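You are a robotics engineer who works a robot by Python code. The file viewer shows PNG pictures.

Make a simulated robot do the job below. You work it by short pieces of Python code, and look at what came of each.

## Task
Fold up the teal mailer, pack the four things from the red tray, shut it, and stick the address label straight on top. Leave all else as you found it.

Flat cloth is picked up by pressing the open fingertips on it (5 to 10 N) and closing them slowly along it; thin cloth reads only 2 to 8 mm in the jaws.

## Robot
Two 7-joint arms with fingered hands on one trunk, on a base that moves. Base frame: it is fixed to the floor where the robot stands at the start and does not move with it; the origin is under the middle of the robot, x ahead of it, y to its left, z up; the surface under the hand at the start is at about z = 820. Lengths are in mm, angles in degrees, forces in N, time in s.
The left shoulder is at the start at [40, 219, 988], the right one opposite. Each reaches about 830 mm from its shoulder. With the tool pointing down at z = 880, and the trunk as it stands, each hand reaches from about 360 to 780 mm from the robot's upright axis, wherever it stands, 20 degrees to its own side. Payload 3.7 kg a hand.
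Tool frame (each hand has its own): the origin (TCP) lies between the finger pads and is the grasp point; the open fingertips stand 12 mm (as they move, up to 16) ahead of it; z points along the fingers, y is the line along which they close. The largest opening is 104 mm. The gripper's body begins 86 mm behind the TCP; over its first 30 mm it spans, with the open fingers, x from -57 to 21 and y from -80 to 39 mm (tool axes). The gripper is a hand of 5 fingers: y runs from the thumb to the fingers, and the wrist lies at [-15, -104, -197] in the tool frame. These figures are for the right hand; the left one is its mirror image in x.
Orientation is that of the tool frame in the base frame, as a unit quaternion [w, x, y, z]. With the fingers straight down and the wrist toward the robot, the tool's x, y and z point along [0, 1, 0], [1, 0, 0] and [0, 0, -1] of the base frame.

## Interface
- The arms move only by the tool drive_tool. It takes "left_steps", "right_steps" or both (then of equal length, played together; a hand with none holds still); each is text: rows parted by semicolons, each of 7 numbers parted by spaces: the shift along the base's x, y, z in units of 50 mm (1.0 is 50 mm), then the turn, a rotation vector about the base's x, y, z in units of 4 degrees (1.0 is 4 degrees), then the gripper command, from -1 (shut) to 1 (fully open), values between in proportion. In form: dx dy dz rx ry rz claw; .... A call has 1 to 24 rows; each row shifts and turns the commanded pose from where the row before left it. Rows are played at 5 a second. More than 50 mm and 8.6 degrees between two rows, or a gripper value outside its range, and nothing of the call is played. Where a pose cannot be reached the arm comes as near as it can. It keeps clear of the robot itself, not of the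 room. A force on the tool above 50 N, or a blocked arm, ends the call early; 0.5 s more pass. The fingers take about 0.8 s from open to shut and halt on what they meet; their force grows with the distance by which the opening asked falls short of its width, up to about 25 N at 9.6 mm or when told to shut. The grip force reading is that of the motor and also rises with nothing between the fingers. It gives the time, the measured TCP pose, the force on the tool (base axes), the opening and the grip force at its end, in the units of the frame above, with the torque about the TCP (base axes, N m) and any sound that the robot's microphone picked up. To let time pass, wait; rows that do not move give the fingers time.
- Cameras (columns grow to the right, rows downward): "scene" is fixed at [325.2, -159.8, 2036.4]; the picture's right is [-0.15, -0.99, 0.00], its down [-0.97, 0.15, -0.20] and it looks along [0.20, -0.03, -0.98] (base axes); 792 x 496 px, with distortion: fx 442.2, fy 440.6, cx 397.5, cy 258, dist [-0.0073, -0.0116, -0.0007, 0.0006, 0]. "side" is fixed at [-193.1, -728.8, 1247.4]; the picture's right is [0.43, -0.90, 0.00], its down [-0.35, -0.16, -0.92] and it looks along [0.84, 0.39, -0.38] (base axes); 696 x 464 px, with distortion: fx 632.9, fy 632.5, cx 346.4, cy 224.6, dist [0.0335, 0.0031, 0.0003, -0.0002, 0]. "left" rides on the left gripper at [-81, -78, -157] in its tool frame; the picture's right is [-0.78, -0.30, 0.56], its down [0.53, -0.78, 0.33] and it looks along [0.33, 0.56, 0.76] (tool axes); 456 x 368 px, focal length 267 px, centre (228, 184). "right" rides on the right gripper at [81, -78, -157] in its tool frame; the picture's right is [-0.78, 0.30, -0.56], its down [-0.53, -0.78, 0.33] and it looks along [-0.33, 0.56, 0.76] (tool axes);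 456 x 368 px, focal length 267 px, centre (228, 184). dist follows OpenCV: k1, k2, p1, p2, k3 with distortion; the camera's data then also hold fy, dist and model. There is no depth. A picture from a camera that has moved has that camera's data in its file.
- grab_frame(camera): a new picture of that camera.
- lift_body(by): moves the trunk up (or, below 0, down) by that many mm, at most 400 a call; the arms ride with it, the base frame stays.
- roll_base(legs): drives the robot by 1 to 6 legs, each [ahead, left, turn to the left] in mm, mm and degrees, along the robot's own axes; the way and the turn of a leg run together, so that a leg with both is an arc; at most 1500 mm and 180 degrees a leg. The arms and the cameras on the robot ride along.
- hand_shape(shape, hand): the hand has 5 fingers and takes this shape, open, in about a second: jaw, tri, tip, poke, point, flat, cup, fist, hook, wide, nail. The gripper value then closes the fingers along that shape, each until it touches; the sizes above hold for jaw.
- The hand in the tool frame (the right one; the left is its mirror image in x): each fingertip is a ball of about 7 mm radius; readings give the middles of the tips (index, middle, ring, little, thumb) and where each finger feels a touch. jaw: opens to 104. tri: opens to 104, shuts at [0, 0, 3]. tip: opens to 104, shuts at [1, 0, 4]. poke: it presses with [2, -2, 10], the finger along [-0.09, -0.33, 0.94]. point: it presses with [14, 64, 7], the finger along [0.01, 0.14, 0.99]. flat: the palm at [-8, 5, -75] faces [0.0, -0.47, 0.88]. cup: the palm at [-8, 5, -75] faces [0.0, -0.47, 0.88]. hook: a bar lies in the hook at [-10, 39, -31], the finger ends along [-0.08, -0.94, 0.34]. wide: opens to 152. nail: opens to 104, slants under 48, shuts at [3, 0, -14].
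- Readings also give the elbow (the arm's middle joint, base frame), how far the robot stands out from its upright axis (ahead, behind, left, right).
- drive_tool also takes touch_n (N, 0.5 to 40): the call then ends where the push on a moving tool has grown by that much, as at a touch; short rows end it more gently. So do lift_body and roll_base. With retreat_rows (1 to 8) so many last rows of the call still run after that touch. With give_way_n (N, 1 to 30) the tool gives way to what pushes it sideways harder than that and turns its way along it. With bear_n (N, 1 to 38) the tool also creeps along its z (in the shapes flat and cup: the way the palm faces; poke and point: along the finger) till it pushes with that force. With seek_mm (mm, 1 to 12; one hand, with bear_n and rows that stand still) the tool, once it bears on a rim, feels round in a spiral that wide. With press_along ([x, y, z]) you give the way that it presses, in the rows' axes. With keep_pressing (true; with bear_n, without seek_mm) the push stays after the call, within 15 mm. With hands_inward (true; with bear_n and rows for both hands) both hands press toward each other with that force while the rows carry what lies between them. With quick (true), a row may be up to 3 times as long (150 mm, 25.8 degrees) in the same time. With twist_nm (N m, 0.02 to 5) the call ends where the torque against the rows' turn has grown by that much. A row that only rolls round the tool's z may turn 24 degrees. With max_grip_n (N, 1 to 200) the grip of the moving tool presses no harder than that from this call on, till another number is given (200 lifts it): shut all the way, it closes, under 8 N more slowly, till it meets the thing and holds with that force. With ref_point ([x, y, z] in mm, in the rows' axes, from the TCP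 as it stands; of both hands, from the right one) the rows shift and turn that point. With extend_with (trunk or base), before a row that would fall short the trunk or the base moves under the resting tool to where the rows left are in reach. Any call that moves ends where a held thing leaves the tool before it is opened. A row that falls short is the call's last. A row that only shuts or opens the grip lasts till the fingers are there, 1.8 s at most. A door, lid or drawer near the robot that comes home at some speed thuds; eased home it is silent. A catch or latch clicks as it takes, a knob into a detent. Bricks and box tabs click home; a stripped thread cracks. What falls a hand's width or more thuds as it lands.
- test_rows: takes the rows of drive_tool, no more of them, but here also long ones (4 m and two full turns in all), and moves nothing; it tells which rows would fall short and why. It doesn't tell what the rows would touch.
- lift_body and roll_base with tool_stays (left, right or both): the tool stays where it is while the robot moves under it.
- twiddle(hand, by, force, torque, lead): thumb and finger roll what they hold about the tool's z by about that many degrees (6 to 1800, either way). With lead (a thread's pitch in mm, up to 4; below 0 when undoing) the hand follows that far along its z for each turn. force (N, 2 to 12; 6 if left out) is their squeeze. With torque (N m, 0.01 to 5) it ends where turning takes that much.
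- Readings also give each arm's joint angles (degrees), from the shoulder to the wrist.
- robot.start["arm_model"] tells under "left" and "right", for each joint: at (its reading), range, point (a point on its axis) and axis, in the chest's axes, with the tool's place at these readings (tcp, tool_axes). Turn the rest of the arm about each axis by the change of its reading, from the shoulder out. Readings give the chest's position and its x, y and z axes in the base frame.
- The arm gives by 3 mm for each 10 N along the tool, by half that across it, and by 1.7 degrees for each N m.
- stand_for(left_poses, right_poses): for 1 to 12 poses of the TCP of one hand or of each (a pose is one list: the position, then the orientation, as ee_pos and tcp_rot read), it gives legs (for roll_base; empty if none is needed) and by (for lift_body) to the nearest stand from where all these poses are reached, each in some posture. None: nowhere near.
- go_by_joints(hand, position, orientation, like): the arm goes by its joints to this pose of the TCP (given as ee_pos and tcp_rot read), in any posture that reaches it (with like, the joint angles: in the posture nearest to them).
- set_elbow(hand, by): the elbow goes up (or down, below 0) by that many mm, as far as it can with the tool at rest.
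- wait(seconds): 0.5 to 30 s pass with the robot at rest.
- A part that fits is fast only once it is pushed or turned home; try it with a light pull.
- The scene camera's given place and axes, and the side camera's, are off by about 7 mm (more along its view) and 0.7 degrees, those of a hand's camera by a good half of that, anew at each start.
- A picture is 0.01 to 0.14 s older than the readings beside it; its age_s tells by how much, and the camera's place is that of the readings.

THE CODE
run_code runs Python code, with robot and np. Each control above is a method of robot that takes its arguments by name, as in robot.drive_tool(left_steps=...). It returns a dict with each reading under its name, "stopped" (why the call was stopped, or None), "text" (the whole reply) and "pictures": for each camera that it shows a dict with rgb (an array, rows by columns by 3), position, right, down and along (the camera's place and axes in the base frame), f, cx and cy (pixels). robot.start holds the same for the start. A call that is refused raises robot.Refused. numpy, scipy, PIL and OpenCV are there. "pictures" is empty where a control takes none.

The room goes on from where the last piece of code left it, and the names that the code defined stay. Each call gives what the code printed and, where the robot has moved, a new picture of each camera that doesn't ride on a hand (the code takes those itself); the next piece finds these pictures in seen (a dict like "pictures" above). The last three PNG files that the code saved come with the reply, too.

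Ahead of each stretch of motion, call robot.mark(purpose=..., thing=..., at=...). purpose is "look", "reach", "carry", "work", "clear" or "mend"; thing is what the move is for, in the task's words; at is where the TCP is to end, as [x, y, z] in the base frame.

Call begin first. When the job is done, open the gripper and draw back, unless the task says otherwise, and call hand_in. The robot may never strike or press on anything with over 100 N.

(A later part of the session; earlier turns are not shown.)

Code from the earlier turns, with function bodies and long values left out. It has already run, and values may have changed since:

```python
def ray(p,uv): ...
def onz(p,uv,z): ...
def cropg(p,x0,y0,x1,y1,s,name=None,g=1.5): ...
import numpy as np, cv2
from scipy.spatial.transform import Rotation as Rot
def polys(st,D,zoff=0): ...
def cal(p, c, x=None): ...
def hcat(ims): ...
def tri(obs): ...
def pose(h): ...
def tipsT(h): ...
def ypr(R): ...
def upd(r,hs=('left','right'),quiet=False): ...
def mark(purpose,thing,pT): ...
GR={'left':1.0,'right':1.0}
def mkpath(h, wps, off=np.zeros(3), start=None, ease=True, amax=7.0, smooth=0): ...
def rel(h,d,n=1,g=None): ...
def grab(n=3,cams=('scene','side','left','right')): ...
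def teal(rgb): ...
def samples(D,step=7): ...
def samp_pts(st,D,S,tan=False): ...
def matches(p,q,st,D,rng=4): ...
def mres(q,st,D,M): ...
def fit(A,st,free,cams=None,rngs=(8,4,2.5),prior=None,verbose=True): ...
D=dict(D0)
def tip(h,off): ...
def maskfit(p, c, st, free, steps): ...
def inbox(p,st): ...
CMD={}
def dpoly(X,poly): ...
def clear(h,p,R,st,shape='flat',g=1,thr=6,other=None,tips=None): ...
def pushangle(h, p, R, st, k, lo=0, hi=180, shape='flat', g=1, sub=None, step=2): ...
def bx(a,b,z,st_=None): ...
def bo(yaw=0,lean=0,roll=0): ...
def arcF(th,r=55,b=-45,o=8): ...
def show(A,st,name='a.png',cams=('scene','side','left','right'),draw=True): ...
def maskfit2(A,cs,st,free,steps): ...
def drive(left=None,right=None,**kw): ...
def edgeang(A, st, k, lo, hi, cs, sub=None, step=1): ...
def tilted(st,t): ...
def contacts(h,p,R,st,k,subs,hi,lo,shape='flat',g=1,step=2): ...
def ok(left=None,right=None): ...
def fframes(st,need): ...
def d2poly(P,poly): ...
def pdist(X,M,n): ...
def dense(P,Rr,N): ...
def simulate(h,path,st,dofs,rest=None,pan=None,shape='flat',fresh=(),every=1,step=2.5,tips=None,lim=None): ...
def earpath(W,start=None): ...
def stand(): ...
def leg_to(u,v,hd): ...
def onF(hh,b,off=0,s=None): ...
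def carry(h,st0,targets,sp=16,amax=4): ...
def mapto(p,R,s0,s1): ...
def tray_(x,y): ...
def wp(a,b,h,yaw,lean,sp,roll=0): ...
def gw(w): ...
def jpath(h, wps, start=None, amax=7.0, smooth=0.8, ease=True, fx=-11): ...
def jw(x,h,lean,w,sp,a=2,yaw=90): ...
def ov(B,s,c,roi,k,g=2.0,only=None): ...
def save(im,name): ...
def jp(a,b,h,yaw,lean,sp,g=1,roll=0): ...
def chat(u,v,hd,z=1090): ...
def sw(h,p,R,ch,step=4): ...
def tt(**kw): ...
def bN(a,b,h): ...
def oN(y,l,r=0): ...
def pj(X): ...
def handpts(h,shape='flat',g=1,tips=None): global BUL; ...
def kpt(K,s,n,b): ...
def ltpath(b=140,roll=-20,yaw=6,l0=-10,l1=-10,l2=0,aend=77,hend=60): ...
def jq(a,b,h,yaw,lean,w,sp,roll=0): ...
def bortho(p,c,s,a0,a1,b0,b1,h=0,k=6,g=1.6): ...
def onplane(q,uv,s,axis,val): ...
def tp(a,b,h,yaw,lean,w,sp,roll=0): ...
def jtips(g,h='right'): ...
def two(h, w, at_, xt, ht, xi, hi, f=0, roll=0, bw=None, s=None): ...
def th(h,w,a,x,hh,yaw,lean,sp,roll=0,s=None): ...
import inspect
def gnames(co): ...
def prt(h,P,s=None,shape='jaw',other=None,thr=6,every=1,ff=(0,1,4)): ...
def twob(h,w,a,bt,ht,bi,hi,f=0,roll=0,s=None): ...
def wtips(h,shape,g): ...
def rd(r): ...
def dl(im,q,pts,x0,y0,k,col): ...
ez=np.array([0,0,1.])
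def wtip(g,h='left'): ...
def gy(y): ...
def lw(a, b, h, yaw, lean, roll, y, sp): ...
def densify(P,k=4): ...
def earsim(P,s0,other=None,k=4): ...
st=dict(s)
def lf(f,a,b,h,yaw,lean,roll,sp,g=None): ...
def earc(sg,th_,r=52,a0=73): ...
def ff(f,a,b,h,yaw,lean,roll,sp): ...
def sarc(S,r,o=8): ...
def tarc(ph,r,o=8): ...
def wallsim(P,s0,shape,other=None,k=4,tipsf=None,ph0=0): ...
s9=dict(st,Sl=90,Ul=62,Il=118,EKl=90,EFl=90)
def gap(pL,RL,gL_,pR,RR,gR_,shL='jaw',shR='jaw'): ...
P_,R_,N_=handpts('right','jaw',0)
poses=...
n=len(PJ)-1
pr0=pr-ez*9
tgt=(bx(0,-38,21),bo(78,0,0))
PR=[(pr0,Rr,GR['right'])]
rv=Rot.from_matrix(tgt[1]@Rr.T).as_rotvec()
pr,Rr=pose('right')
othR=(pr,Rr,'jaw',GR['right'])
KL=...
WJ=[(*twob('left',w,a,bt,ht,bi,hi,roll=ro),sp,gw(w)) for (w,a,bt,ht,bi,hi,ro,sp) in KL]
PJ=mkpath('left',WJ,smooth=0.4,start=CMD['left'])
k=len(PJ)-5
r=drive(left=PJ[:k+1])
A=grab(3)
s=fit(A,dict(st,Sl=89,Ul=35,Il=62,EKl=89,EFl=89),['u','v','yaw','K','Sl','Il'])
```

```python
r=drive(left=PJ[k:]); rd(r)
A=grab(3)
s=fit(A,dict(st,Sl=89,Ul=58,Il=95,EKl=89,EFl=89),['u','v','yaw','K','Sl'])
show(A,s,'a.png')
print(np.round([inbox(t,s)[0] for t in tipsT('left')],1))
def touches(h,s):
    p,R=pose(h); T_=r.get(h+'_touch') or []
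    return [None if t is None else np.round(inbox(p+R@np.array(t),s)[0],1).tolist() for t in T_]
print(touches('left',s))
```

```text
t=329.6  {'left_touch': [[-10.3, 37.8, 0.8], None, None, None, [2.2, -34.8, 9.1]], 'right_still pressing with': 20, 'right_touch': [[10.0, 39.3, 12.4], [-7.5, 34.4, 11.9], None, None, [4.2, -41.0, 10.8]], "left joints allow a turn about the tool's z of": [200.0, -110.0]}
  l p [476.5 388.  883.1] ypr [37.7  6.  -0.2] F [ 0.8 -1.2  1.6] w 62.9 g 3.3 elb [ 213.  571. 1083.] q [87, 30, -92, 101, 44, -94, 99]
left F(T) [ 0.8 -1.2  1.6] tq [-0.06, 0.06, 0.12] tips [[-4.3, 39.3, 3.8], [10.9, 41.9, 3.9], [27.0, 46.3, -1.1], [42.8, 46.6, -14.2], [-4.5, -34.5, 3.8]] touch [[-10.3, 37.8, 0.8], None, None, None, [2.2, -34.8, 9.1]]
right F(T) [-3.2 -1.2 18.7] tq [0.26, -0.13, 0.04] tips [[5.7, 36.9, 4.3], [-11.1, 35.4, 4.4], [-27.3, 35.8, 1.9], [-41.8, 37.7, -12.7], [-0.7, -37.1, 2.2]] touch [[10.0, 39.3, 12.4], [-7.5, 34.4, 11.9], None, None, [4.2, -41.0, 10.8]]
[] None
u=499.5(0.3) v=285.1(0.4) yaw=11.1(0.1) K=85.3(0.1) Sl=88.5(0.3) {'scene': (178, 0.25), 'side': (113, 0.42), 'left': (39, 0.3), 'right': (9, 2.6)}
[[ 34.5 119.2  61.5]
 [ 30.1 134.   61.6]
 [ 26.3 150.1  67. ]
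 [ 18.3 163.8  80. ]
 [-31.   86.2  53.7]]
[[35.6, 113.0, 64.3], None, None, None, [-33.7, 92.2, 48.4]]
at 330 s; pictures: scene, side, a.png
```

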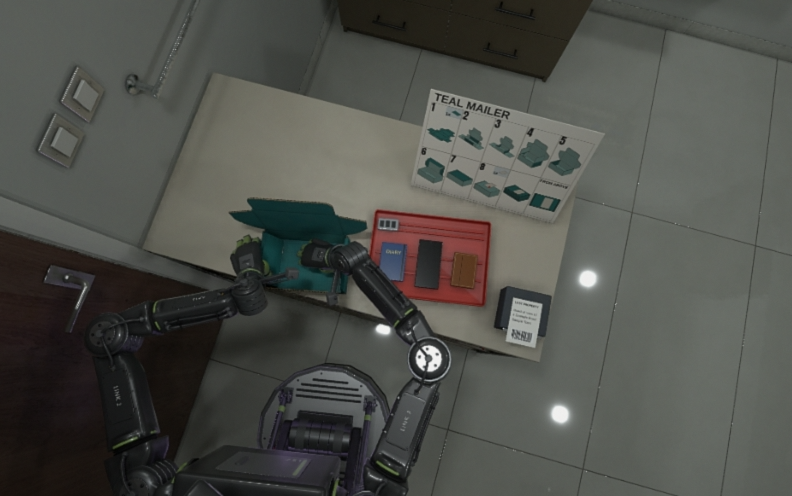

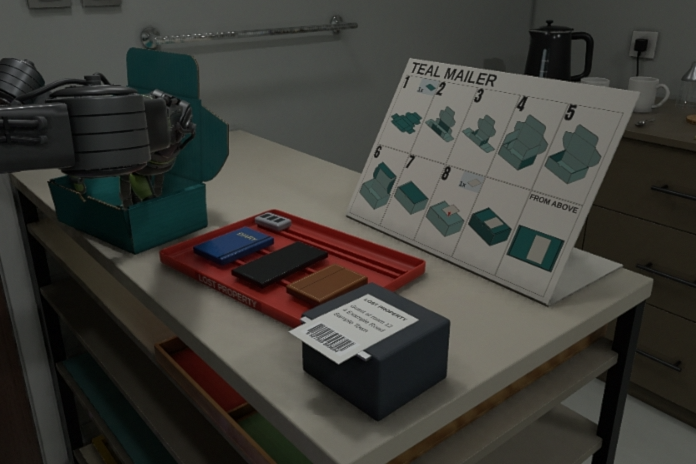

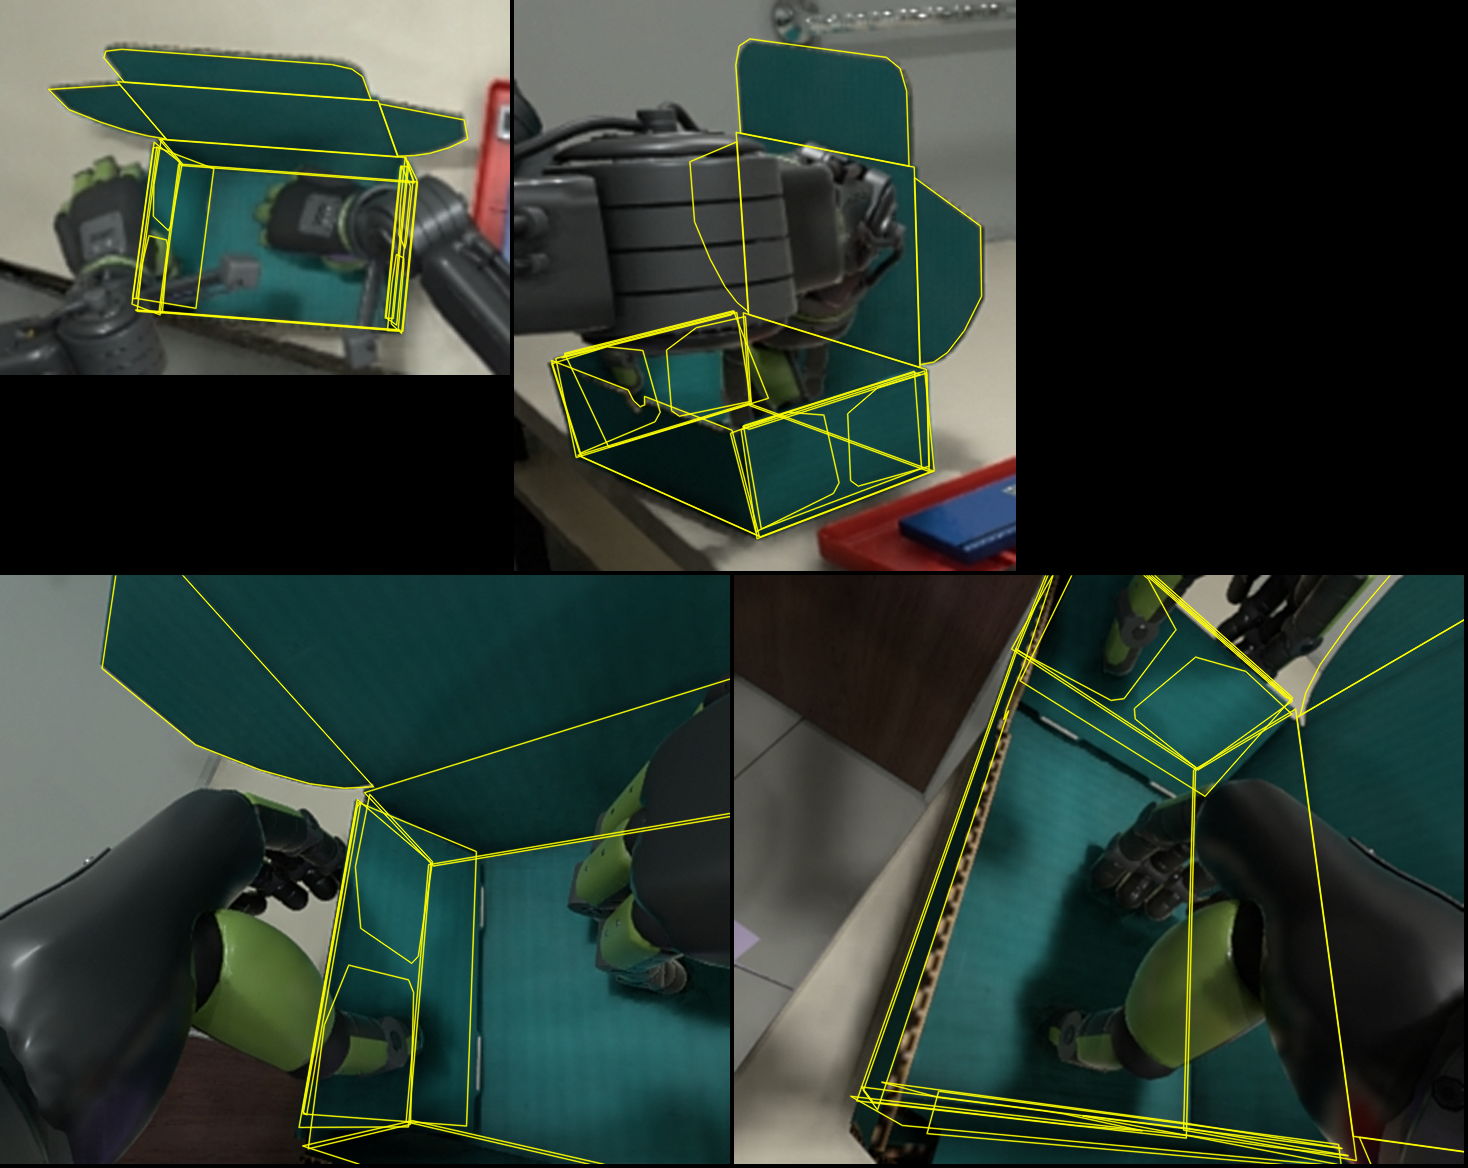

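```python
st.update(u=499.0,v=284.8,yaw=11.2,Sl=90,Ul=62,Il=118,EKl=90,EFl=90)
K6=[(96,-44,92,49,125,70,0,0,9),(96,-42,95,47,123,91,0,1,10),(96,-40,100,46,120,95,1,4,8),(96,-39,103.5,46,109.5,91,1,7,5)]
W=[(*twob('left',w,a,bt,ht,bi,hi,f=f_,roll=ro),sp,gw(w)) for (w,a,bt,ht,bi,hi,f_,ro,sp) in K6]
P=mkpath('left',W,smooth=0.3,start=CMD['left'],amax=5)
P=[P[0]]+[(p,R,gw(96)) for p,R,g in P[1:]]
pr,Rr=pose('right'); othR=(pr,Rr,'jaw',GR['right'])
prt('left',P,other=othR,ff=(0,1,2,4))
print(clear('left',P[-1][0]-ez*18,P[-1][1],st,'jaw',gw(96),10,othR))
assert ok(left=P)
mark('work','left inner side wall of the mailer',P[-1][0])
r=drive(left=P); rd(r)
A=grab(4)
s=fit(A,st,['u','v','yaw','K','Sl'])
show(A,s,'a.png',draw=False)
print(np.round([inbox(t,s)[0] for t in tipsT('left')],1)); print(touches('left',s))
save(hcat([ov(A,s,'left',(140,100,330,340),4,2.5,only=['Sl','Ul','Il','F','K']),ov(A,s,'right',(150,0,400,160),4,2.5,only=['Sl','Ul','Il'])]),'b.png')
```

```text
[37.  6.  0.] i[ 41 123  61] m[ 34 138  60] r[ 27 153  64] t[-44  88  52] {'EKl': 'idx1:3', 'Sl': 'idx1:-0', 'Ul': 'idx1:0', 'Il': 'idx2:5'}
[37.  9. -0.] i[ 43 124  64] m[ 36 139  63] r[ 29 155  67] t[-45  88  51] {'EKl': 'idx1:4', 'Sl': 'idx1:1', 'Ul': 'idx1:1'}
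[35. 13. -0.] i[ 44 125  70] m[ 37 140  69] r[ 30 156  73] t[-44  92  49] {'Sl': 'idx1:3', 'Ul': 'idx1:3', 'other': 'cam-cam:45'}
[35. 18.  0.] i[ 43 125  77] m[ 36 140  76] r[ 29 155  80] t[-44  93  48] {'Sl': 'idx0:4', 'Ul': 'idx0:4', 'other': 'cam-cam:36'}
[35. 22.  1.] i[ 41 124  83] m[ 34 140  83] r[ 27 155  87] t[-43  94  48] {'Sl': 'idx0:6', 'Ul': 'idx0:6', 'other': 'cam-cam:29'}
[34. 27.  1.] i[ 39 123  90] m[ 33 139  89] r[ 25 154  94] t[-42  95  47] {'Il': 'thumb0:5', 'other': 'cam-cam:25'}
[30. 29.  2.] i[ 40 118  92] m[ 35 134  92] r[ 28 150  96] t[-42  96  47] {'Il': 'thumb0:4', 'other': 'cam-cam:30'}
[25. 30.  2.] i[ 41 112  93] m[ 37 129  93] r[ 32 145  98] t[-41  98  46] {'EFl': 'thumb0:5', 'Il': 'thumb0:2', 'other': 'cam-cam:38'}
[20. 31.  3.] i[ 42 106  94] m[ 40 123  94] r[ 35 139  99] t[-41  99  46] {'EFl': 'thumb0:4', 'Il': 'thumb0:1'}
[15. 31.  5.] i[ 44 101  94] m[ 42 118  94] r[ 39 134  99] t[-40 101  46] {'EFl': 'thumb0:2', 'Sl': 'thumb0:5', 'Ul': 'thumb2:5', 'Il': 'thumb0:-1'}
[10. 29.  6.] i[45 95 91] m[ 45 112  92] r[ 43 129  98] t[-39 103  46] {'EFl': 'thumb0:0', 'Sl': 'thumb0:3', 'Ul': 'thumb2:2', 'Il': 'thumb0:-3'}
[ 8. 28.  7.] i[46 93 90] m[ 46 109  91] r[ 45 126  97] t[-39 103  46] {'EFl': 'thumb0:-0', 'Sl': 'thumb0:3', 'Ul': 'thumb2:1', 'Il': 'thumb0:-4'}
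{'F': 'thumb4:9', 'EFl': 'thumb0:-0', 'EKl': 'mid0:-6', 'Sl': 'mid0:-3', 'Ul': 'mid0:-4', 'Il': 'mid0:-5'}
t=332.7  {'left_touch': [None, None, None, None, [2.5, -53.0, 9.5]], 'right_still pressing with': 20, 'right_touch': [[9.8, 37.8, 12.3], [-8.5, 38.0, 12.1], None, None, [3.6, -38.3, 11.6]], "left joints allow a turn about the tool's z of": [70.0, -90.0]}
  l p [481.8 378.7 893.7] ypr [ 8.2 28.   6.1] F [ 0.2 -8.5  0.5] w 79.1 g 0.0 elb [ 187.  605. 1101.] q [92, 37, -108, 116, 16, -78, 96]
left F(T) [ 0.2 -8.5  0.5] tq [-0.24, 0.18, 0.38] tips [[-5.8, 46.7, 4.0], [10.6, 48.4, 3.7], [27.4, 47.8, 0.5], [41.7, 48.0, -14.0], [-2.3, -47.9, 3.7]] touch [None, None, None, None, [2.5, -53.0, 9.5]]
right F(T) [-0.9  6.5 21.1] tq [0.07, -0.06, -0.06] tips [[7.4, 37.0, 4.6], [-12.3, 37.9, 4.6], [-27.3, 35.8, 1.9], [-41.8, 37.7, -12.7], [0.9, -34.2, 3.5]] touch [[9.8, 37.8, 12.3], [-8.5, 38.0, 12.1], None, None, [3.6, -38.3, 11.6]]
[] None
u=501.1(0.4) v=291.7(0.4) yaw=9.1(0.1) K=85.5(0.1) Sl=92.7(0.3) {'scene': (175, 0.23), 'side': (104, 0.46), 'left': (19, 0.44), 'right': (28, 0.43)}
[[ 38.1  83.   89.5]
 [ 38.9  99.2  92.1]
 [ 36.2 115.6  96.2]
 [ 29.1 128.4 110.4]
 [-45.8  87.7  45.8]]
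[None, None, None, None, [-47.7, 93.1, 38.7]]
at 333 s; pictures: scene, side, a.png, b.png
```

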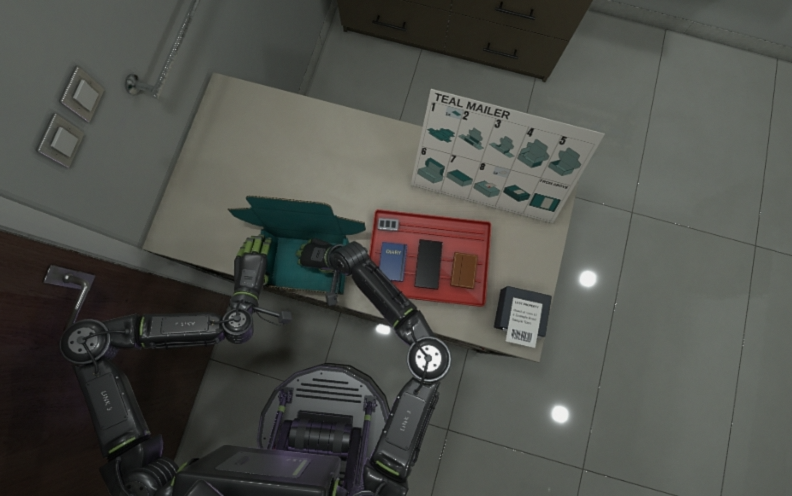

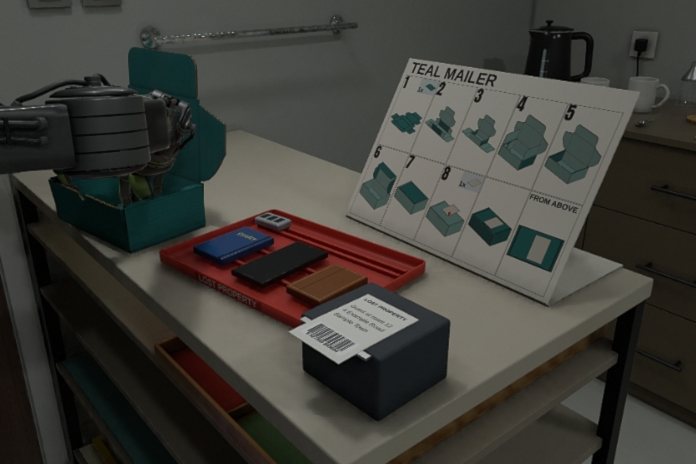

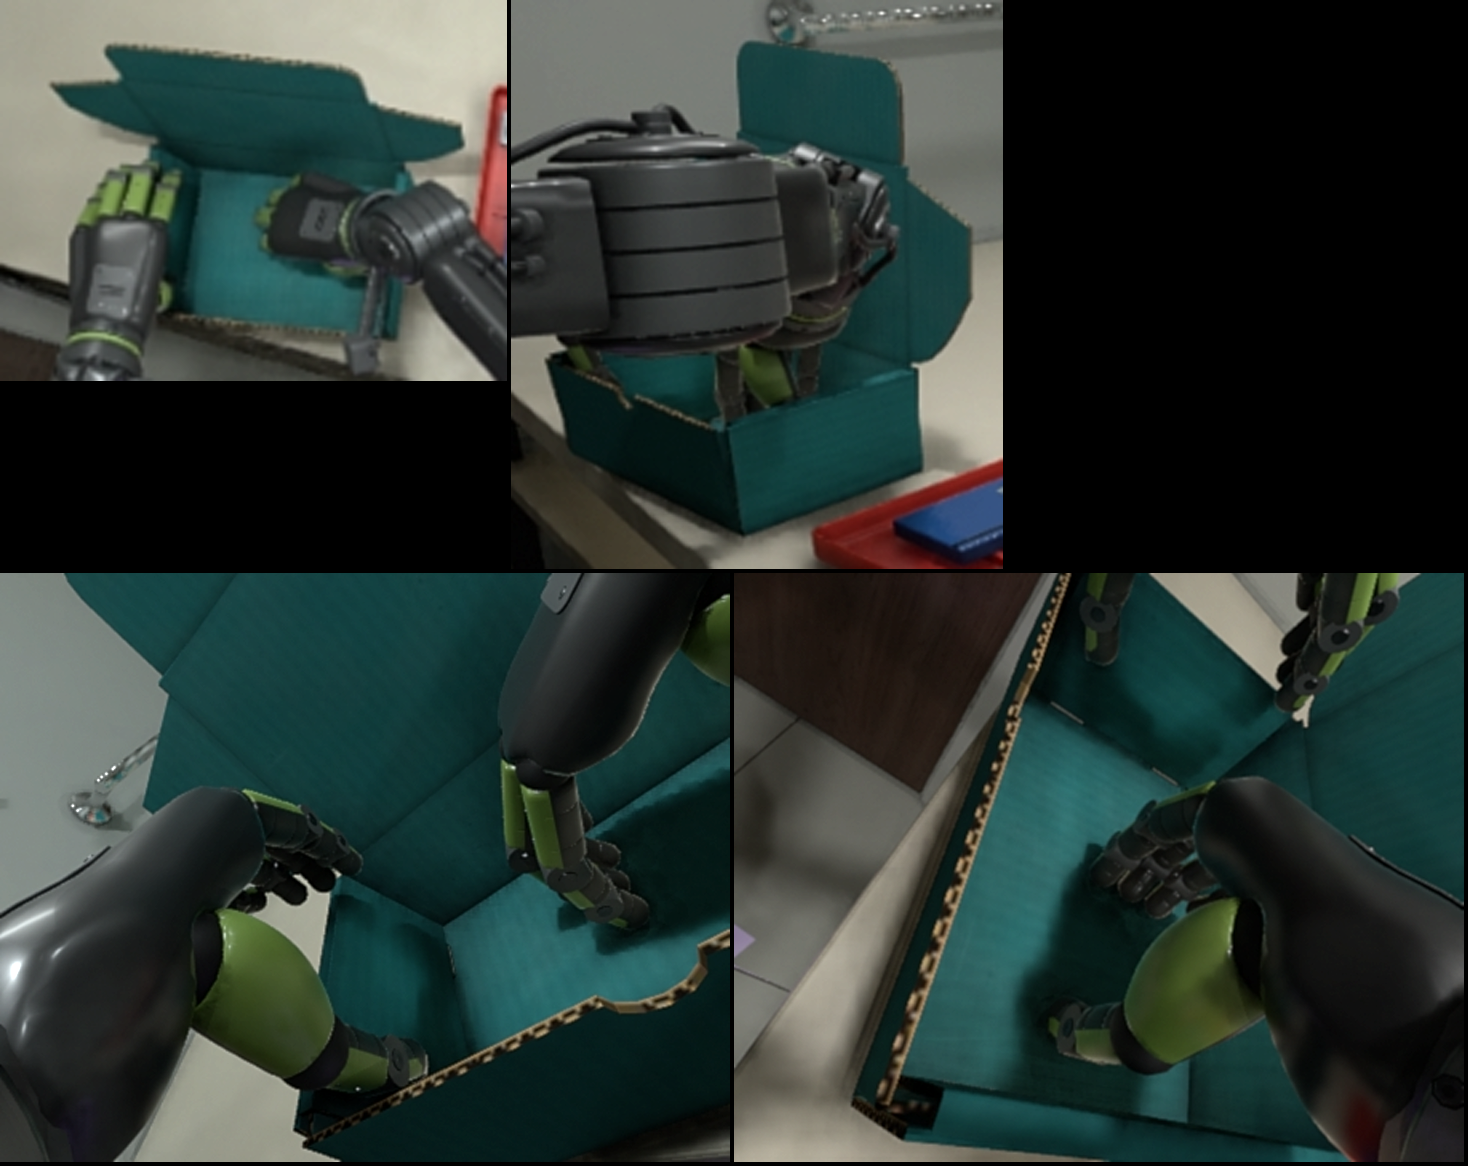

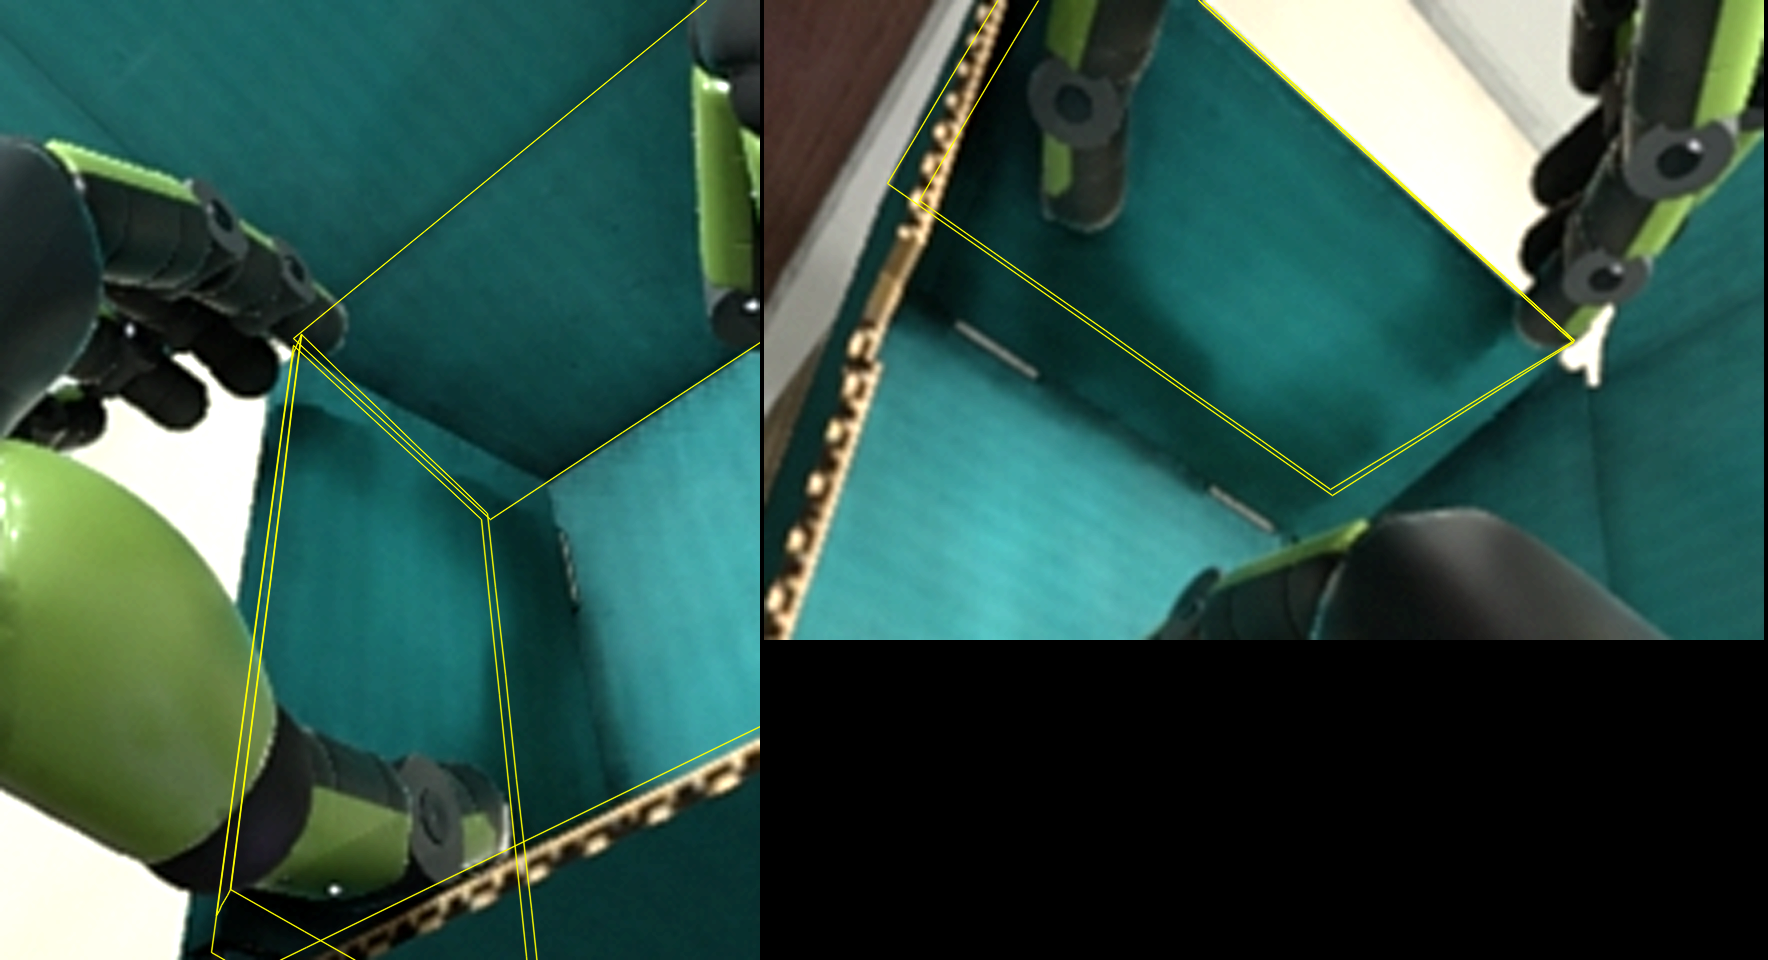

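```python
B=grab(8,cams=('left','right','scene'))
save(hcat([cropg(B['left'],255,205,315,305,9,None,3.5),cropg(B['right'],175,60,300,150,9,None,3.0)]),'a.png')
save(hcat([cropg(B['left'],170,160,240,368,4,None,3.5),cropg(B['right'],60,300,200,368,6,None,3.0),cropg(B['scene'],235,215,300,300,8,None,2.5)]),'b.png')
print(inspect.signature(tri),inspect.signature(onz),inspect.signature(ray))
```

```text
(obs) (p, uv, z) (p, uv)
at 333 s; pictures: a.png, b.png
```

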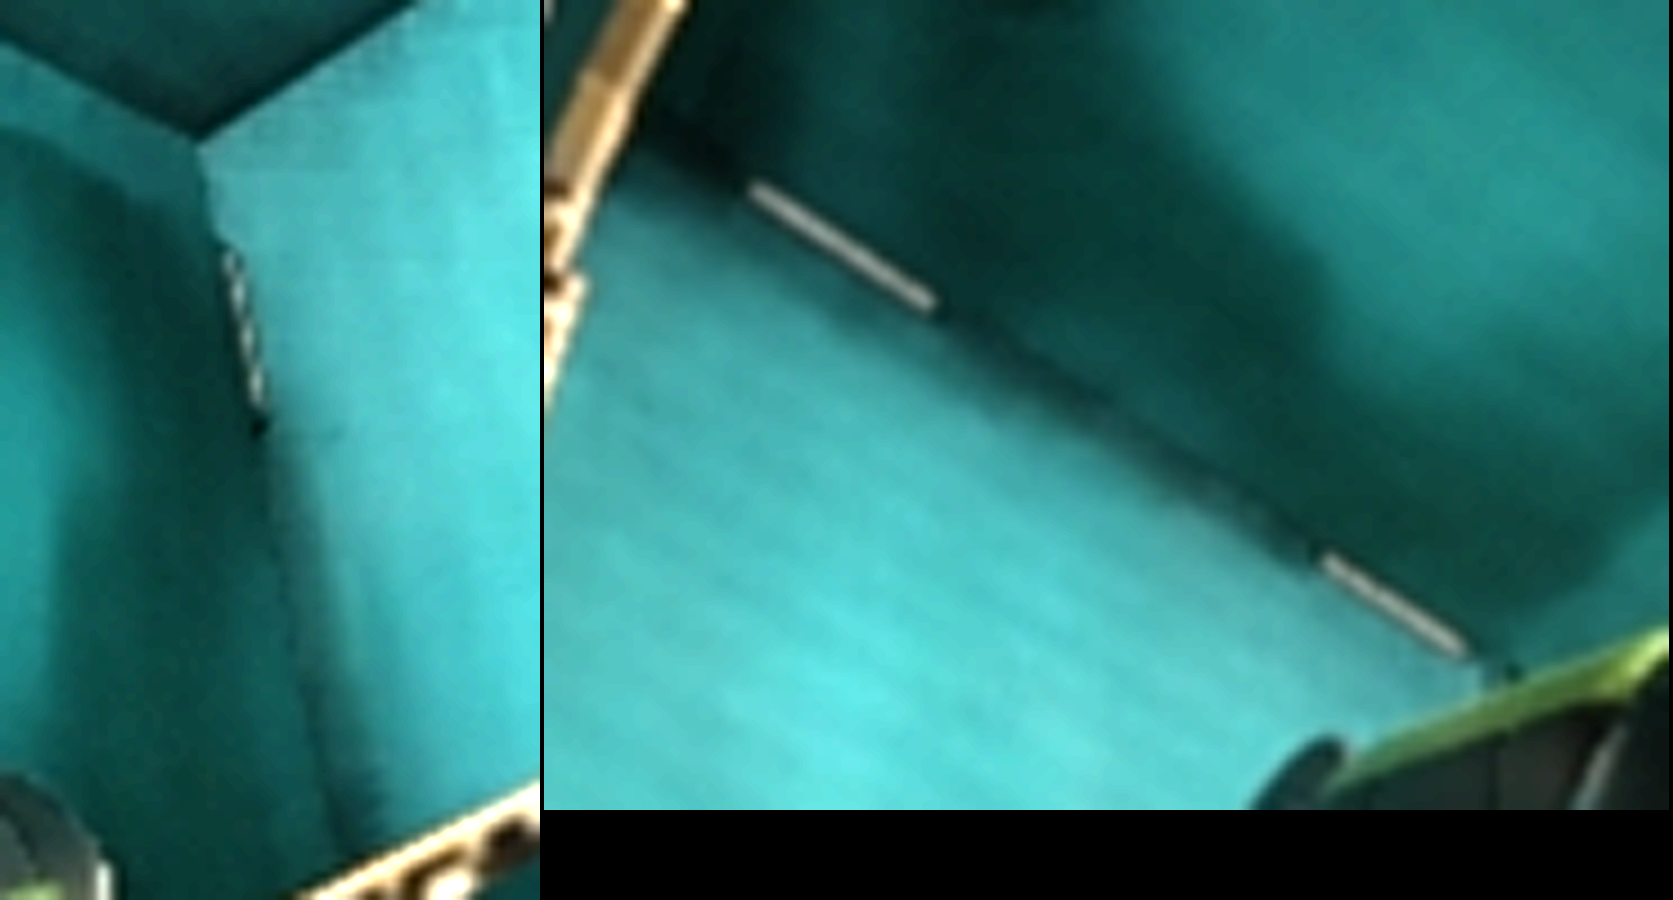

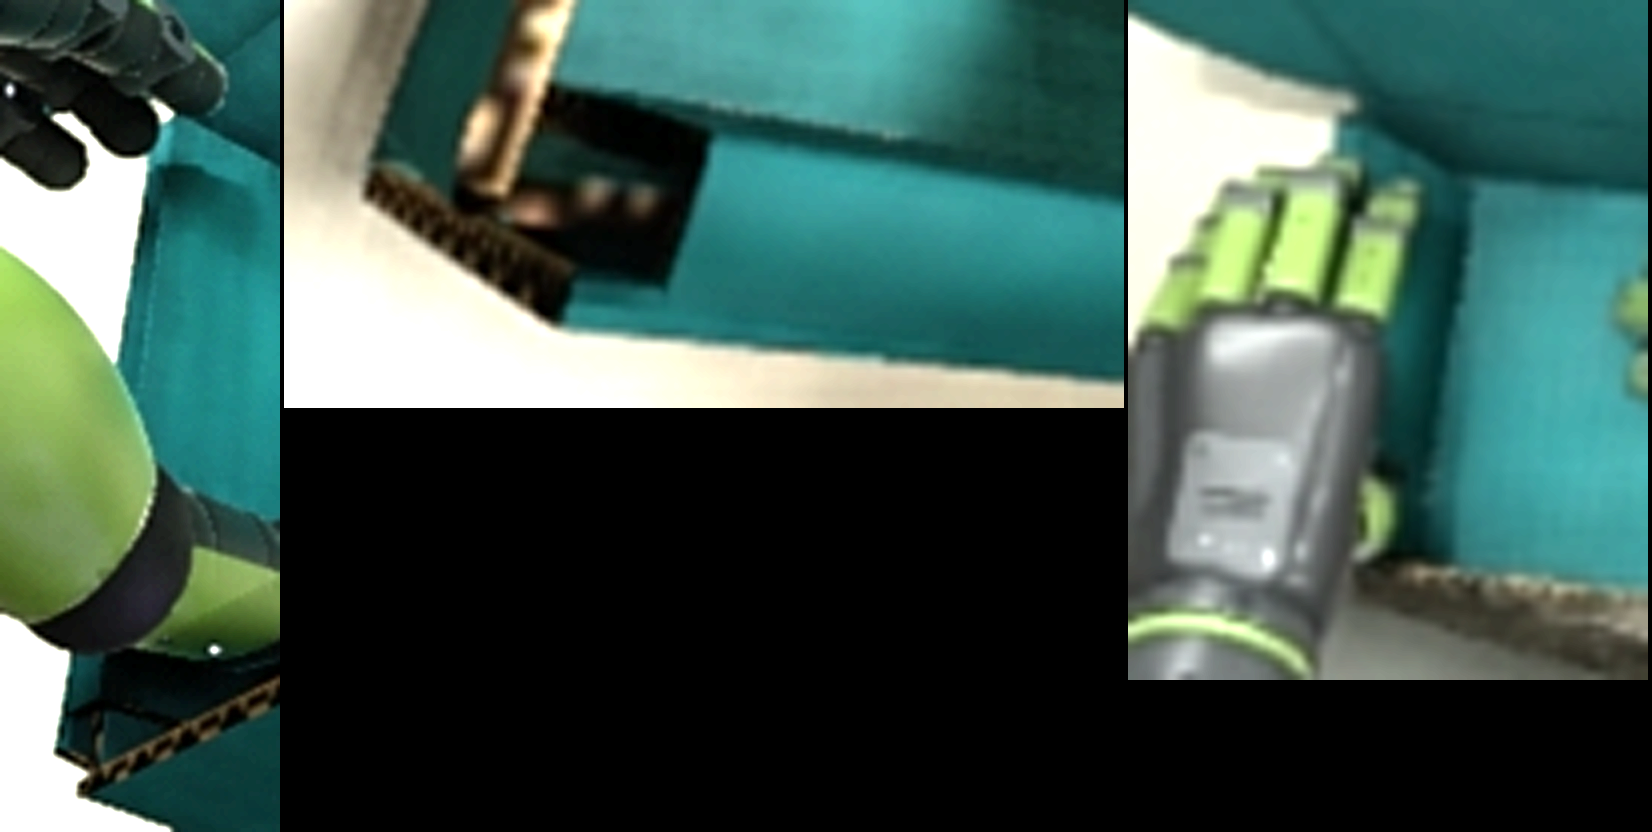

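```python
qL=cal(B['left'],'left'); qR=cal(B['right'],'right')
def tri2(obs):
    M=np.zeros((3,3)); b=np.zeros(3); L=[]
    for q,uv in obs:
        a_=np.array(onz(q,np.array(uv,float),820)).ravel(); b_=np.array(onz(q,np.array(uv,float),900)).ravel(); d=(b_-a_)/np.linalg.norm(b_-a_)
        Q=np.eye(3)-np.outer(d,d); M+=Q; b+=Q@a_; L.append((a_,Q))
    x=np.linalg.solve(M,b); return x,[round(float(np.linalg.norm(Q@(x-a_))),1) for a_,Q in L]
for uL,uR in (((280.3,232.8),(276.8,131.7)),((283.4,249.3),(261.3,121.7))):
    x,e=tri2([(qL,uL),(qR,uR)]); print(np.round(inbox(x,s),1),e, np.round(inbox(np.array(onz(qL,np.array(uL),823.5)).ravel(),s),1),np.round(inbox(np.array(onz(qR,np.array(uR),823.5)).ravel(),s),1))
for uR in ((175+(752-544)/9-.5,60+187/9-.5),(175+(935-544)/9-.5,60+303/9-.5)): print(np.round(inbox(np.array(onz(qR,np.array(uR),823.5)).ravel(),s),1))
ims=[]
for U_,I_,S_ in ((85,75,90),(70,90,90)):
    s3=dict(s,Sl=S_,Ul=U_,Il=I_); print(np.round(inbox(polys(s3,D,-1)['Il'],s3),1).tolist())
    ims.append(hcat([ov(B,s3,'left',(170,160,320,368),4,3.0,only=['Sl','Ul','Il']),ov(B,s3,'right',(150,0,380,160),4,2.5,only=['Sl','Ul','Il'])]))
save(ims[0],'a.png'); save(ims[1],'b.png')
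```

```text
[[54.4 91.  -4.4]] [0.0, 0.0] [[47.4 87.6  1.5]] [[49.2 83.9  1.5]]
[[32.1 91.  -4.5]] [0.1, 0.1] [[26.  87.6  1.5]] [[27.5 83.7  1.5]]
[[-48.5  83.2   1.5]]
[[-26.4  83.7   1.5]]
[[-68.0, 106.5, 75.6], [68.0, 106.5, 75.6], [66.0, 81.6, 7.0], [-66.0, 81.6, 7.0]]
[[-68.0, 106.9, 77.4], [68.0, 106.9, 77.4], [66.0, 82.0, 8.8], [-66.0, 82.0, 8.8]]
at 333 s; pictures: a.png, b.png
```

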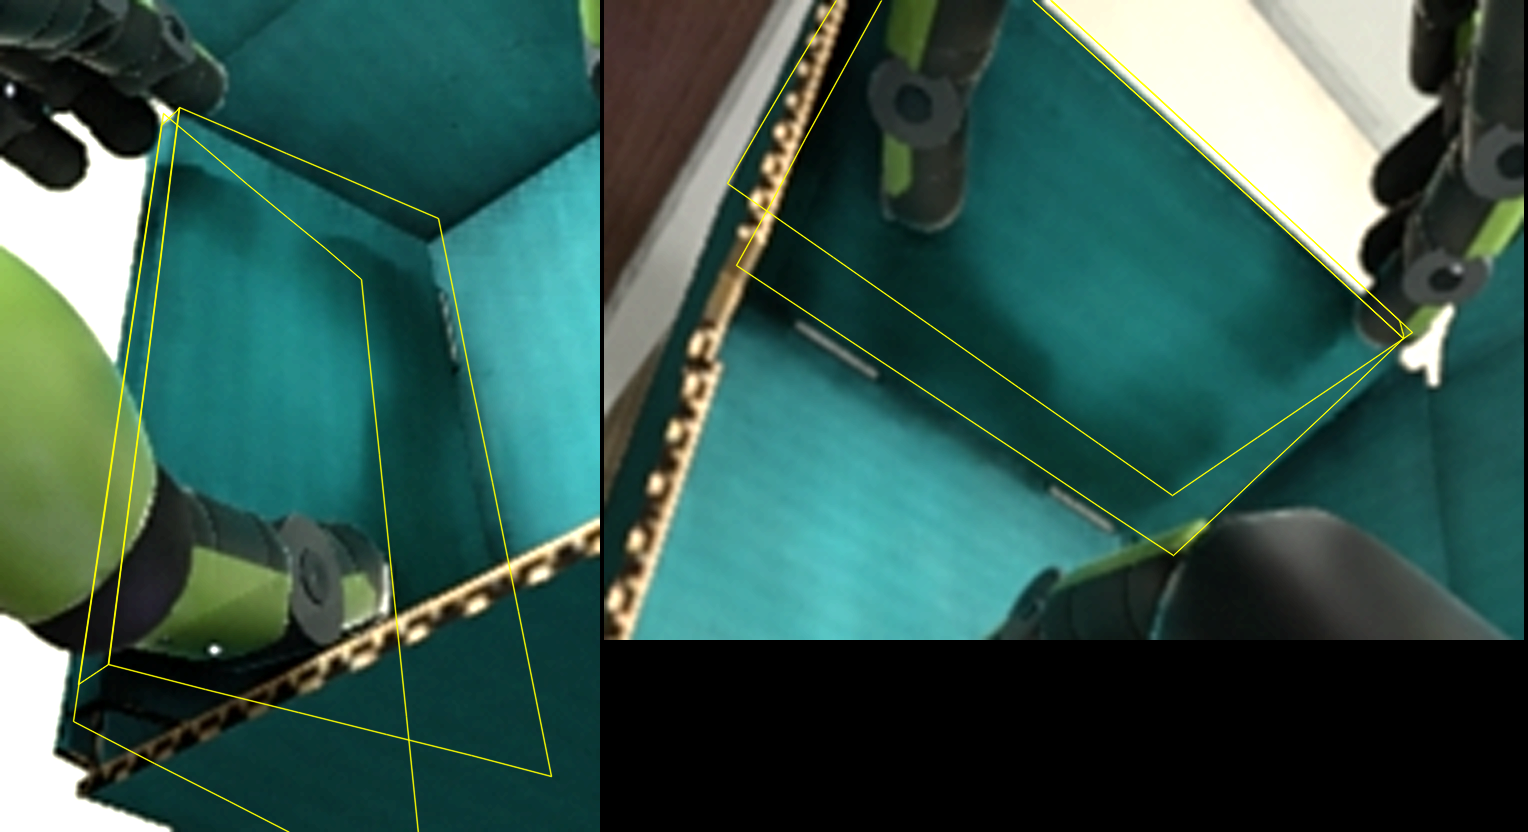

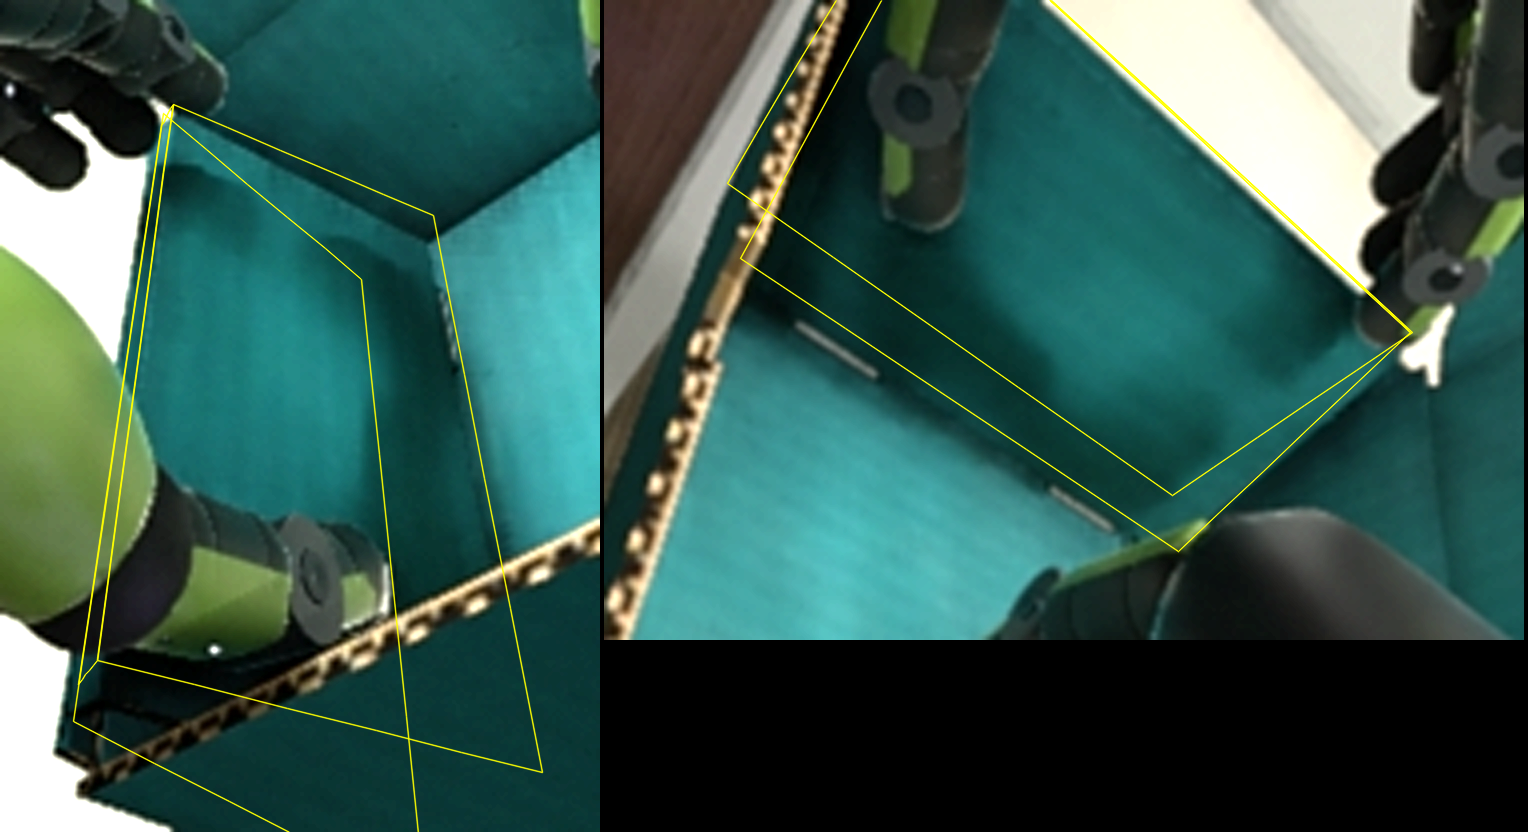

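```python
st.update(u=500.5,v=290,yaw=9.6,K=85.3)
ea=bx(1,0,0)-bx(0,0,0); eb=bx(0,1,0)-bx(0,0,0)
K7=[(96,-40,91,44,104,92,1,7,6),(94,-24,86,35,100,92,1,7,7)]
W=[(*twob('left',w,a,bt,ht,bi,hi,f=f_,roll=ro),sp,gw(96)) for (w,a,bt,ht,bi,hi,f_,ro,sp) in K7]
P=mkpath('left',W,smooth=0.3,start=CMD['left'],amax=5)
pr,Rr=pose('right'); othR=(pr,Rr,'jaw',GR['right'])
prt('left',P,dict(st,Ul=88,Il=76),other=othR,ff=(0,1,2,4),thr=9)
print(ok(left=P))
```

```text
[ 8. 28.  7.] i[41 89 90] m[ 41 106  91] r[ 39 122  97] t[-44  97  46] {'EFl': 'thumb0:6', 'Sl': 'thumb0:9', 'Ul': 'thumb2:6', 'Il': 'thumb0:-7'}
[ 9. 29.  7.] i[42 88 90] m[ 42 105  92] r[ 40 121  97] t[-42  94  45] {'EFl': 'thumb0:9', 'Ul': 'mid0:9', 'Il': 'thumb0:-4'}
[11. 32.  7.] i[46 86 91] m[ 45 103  92] r[ 42 119  98] t[-36  90  41] {'Il': 'thumb0:-1'}
[12. 36.  7.] i[50 84 91] m[ 49 101  92] r[ 46 117  98] t[-29  87  37] {'Il': 'thumb0:0'}
[12. 38.  7.] i[52 83 92] m[ 51 100  93] r[ 48 116  98] t[-25  86  34] {'Il': 'thumb0:1'}
True
at 333 s; pictures: scene, side
```

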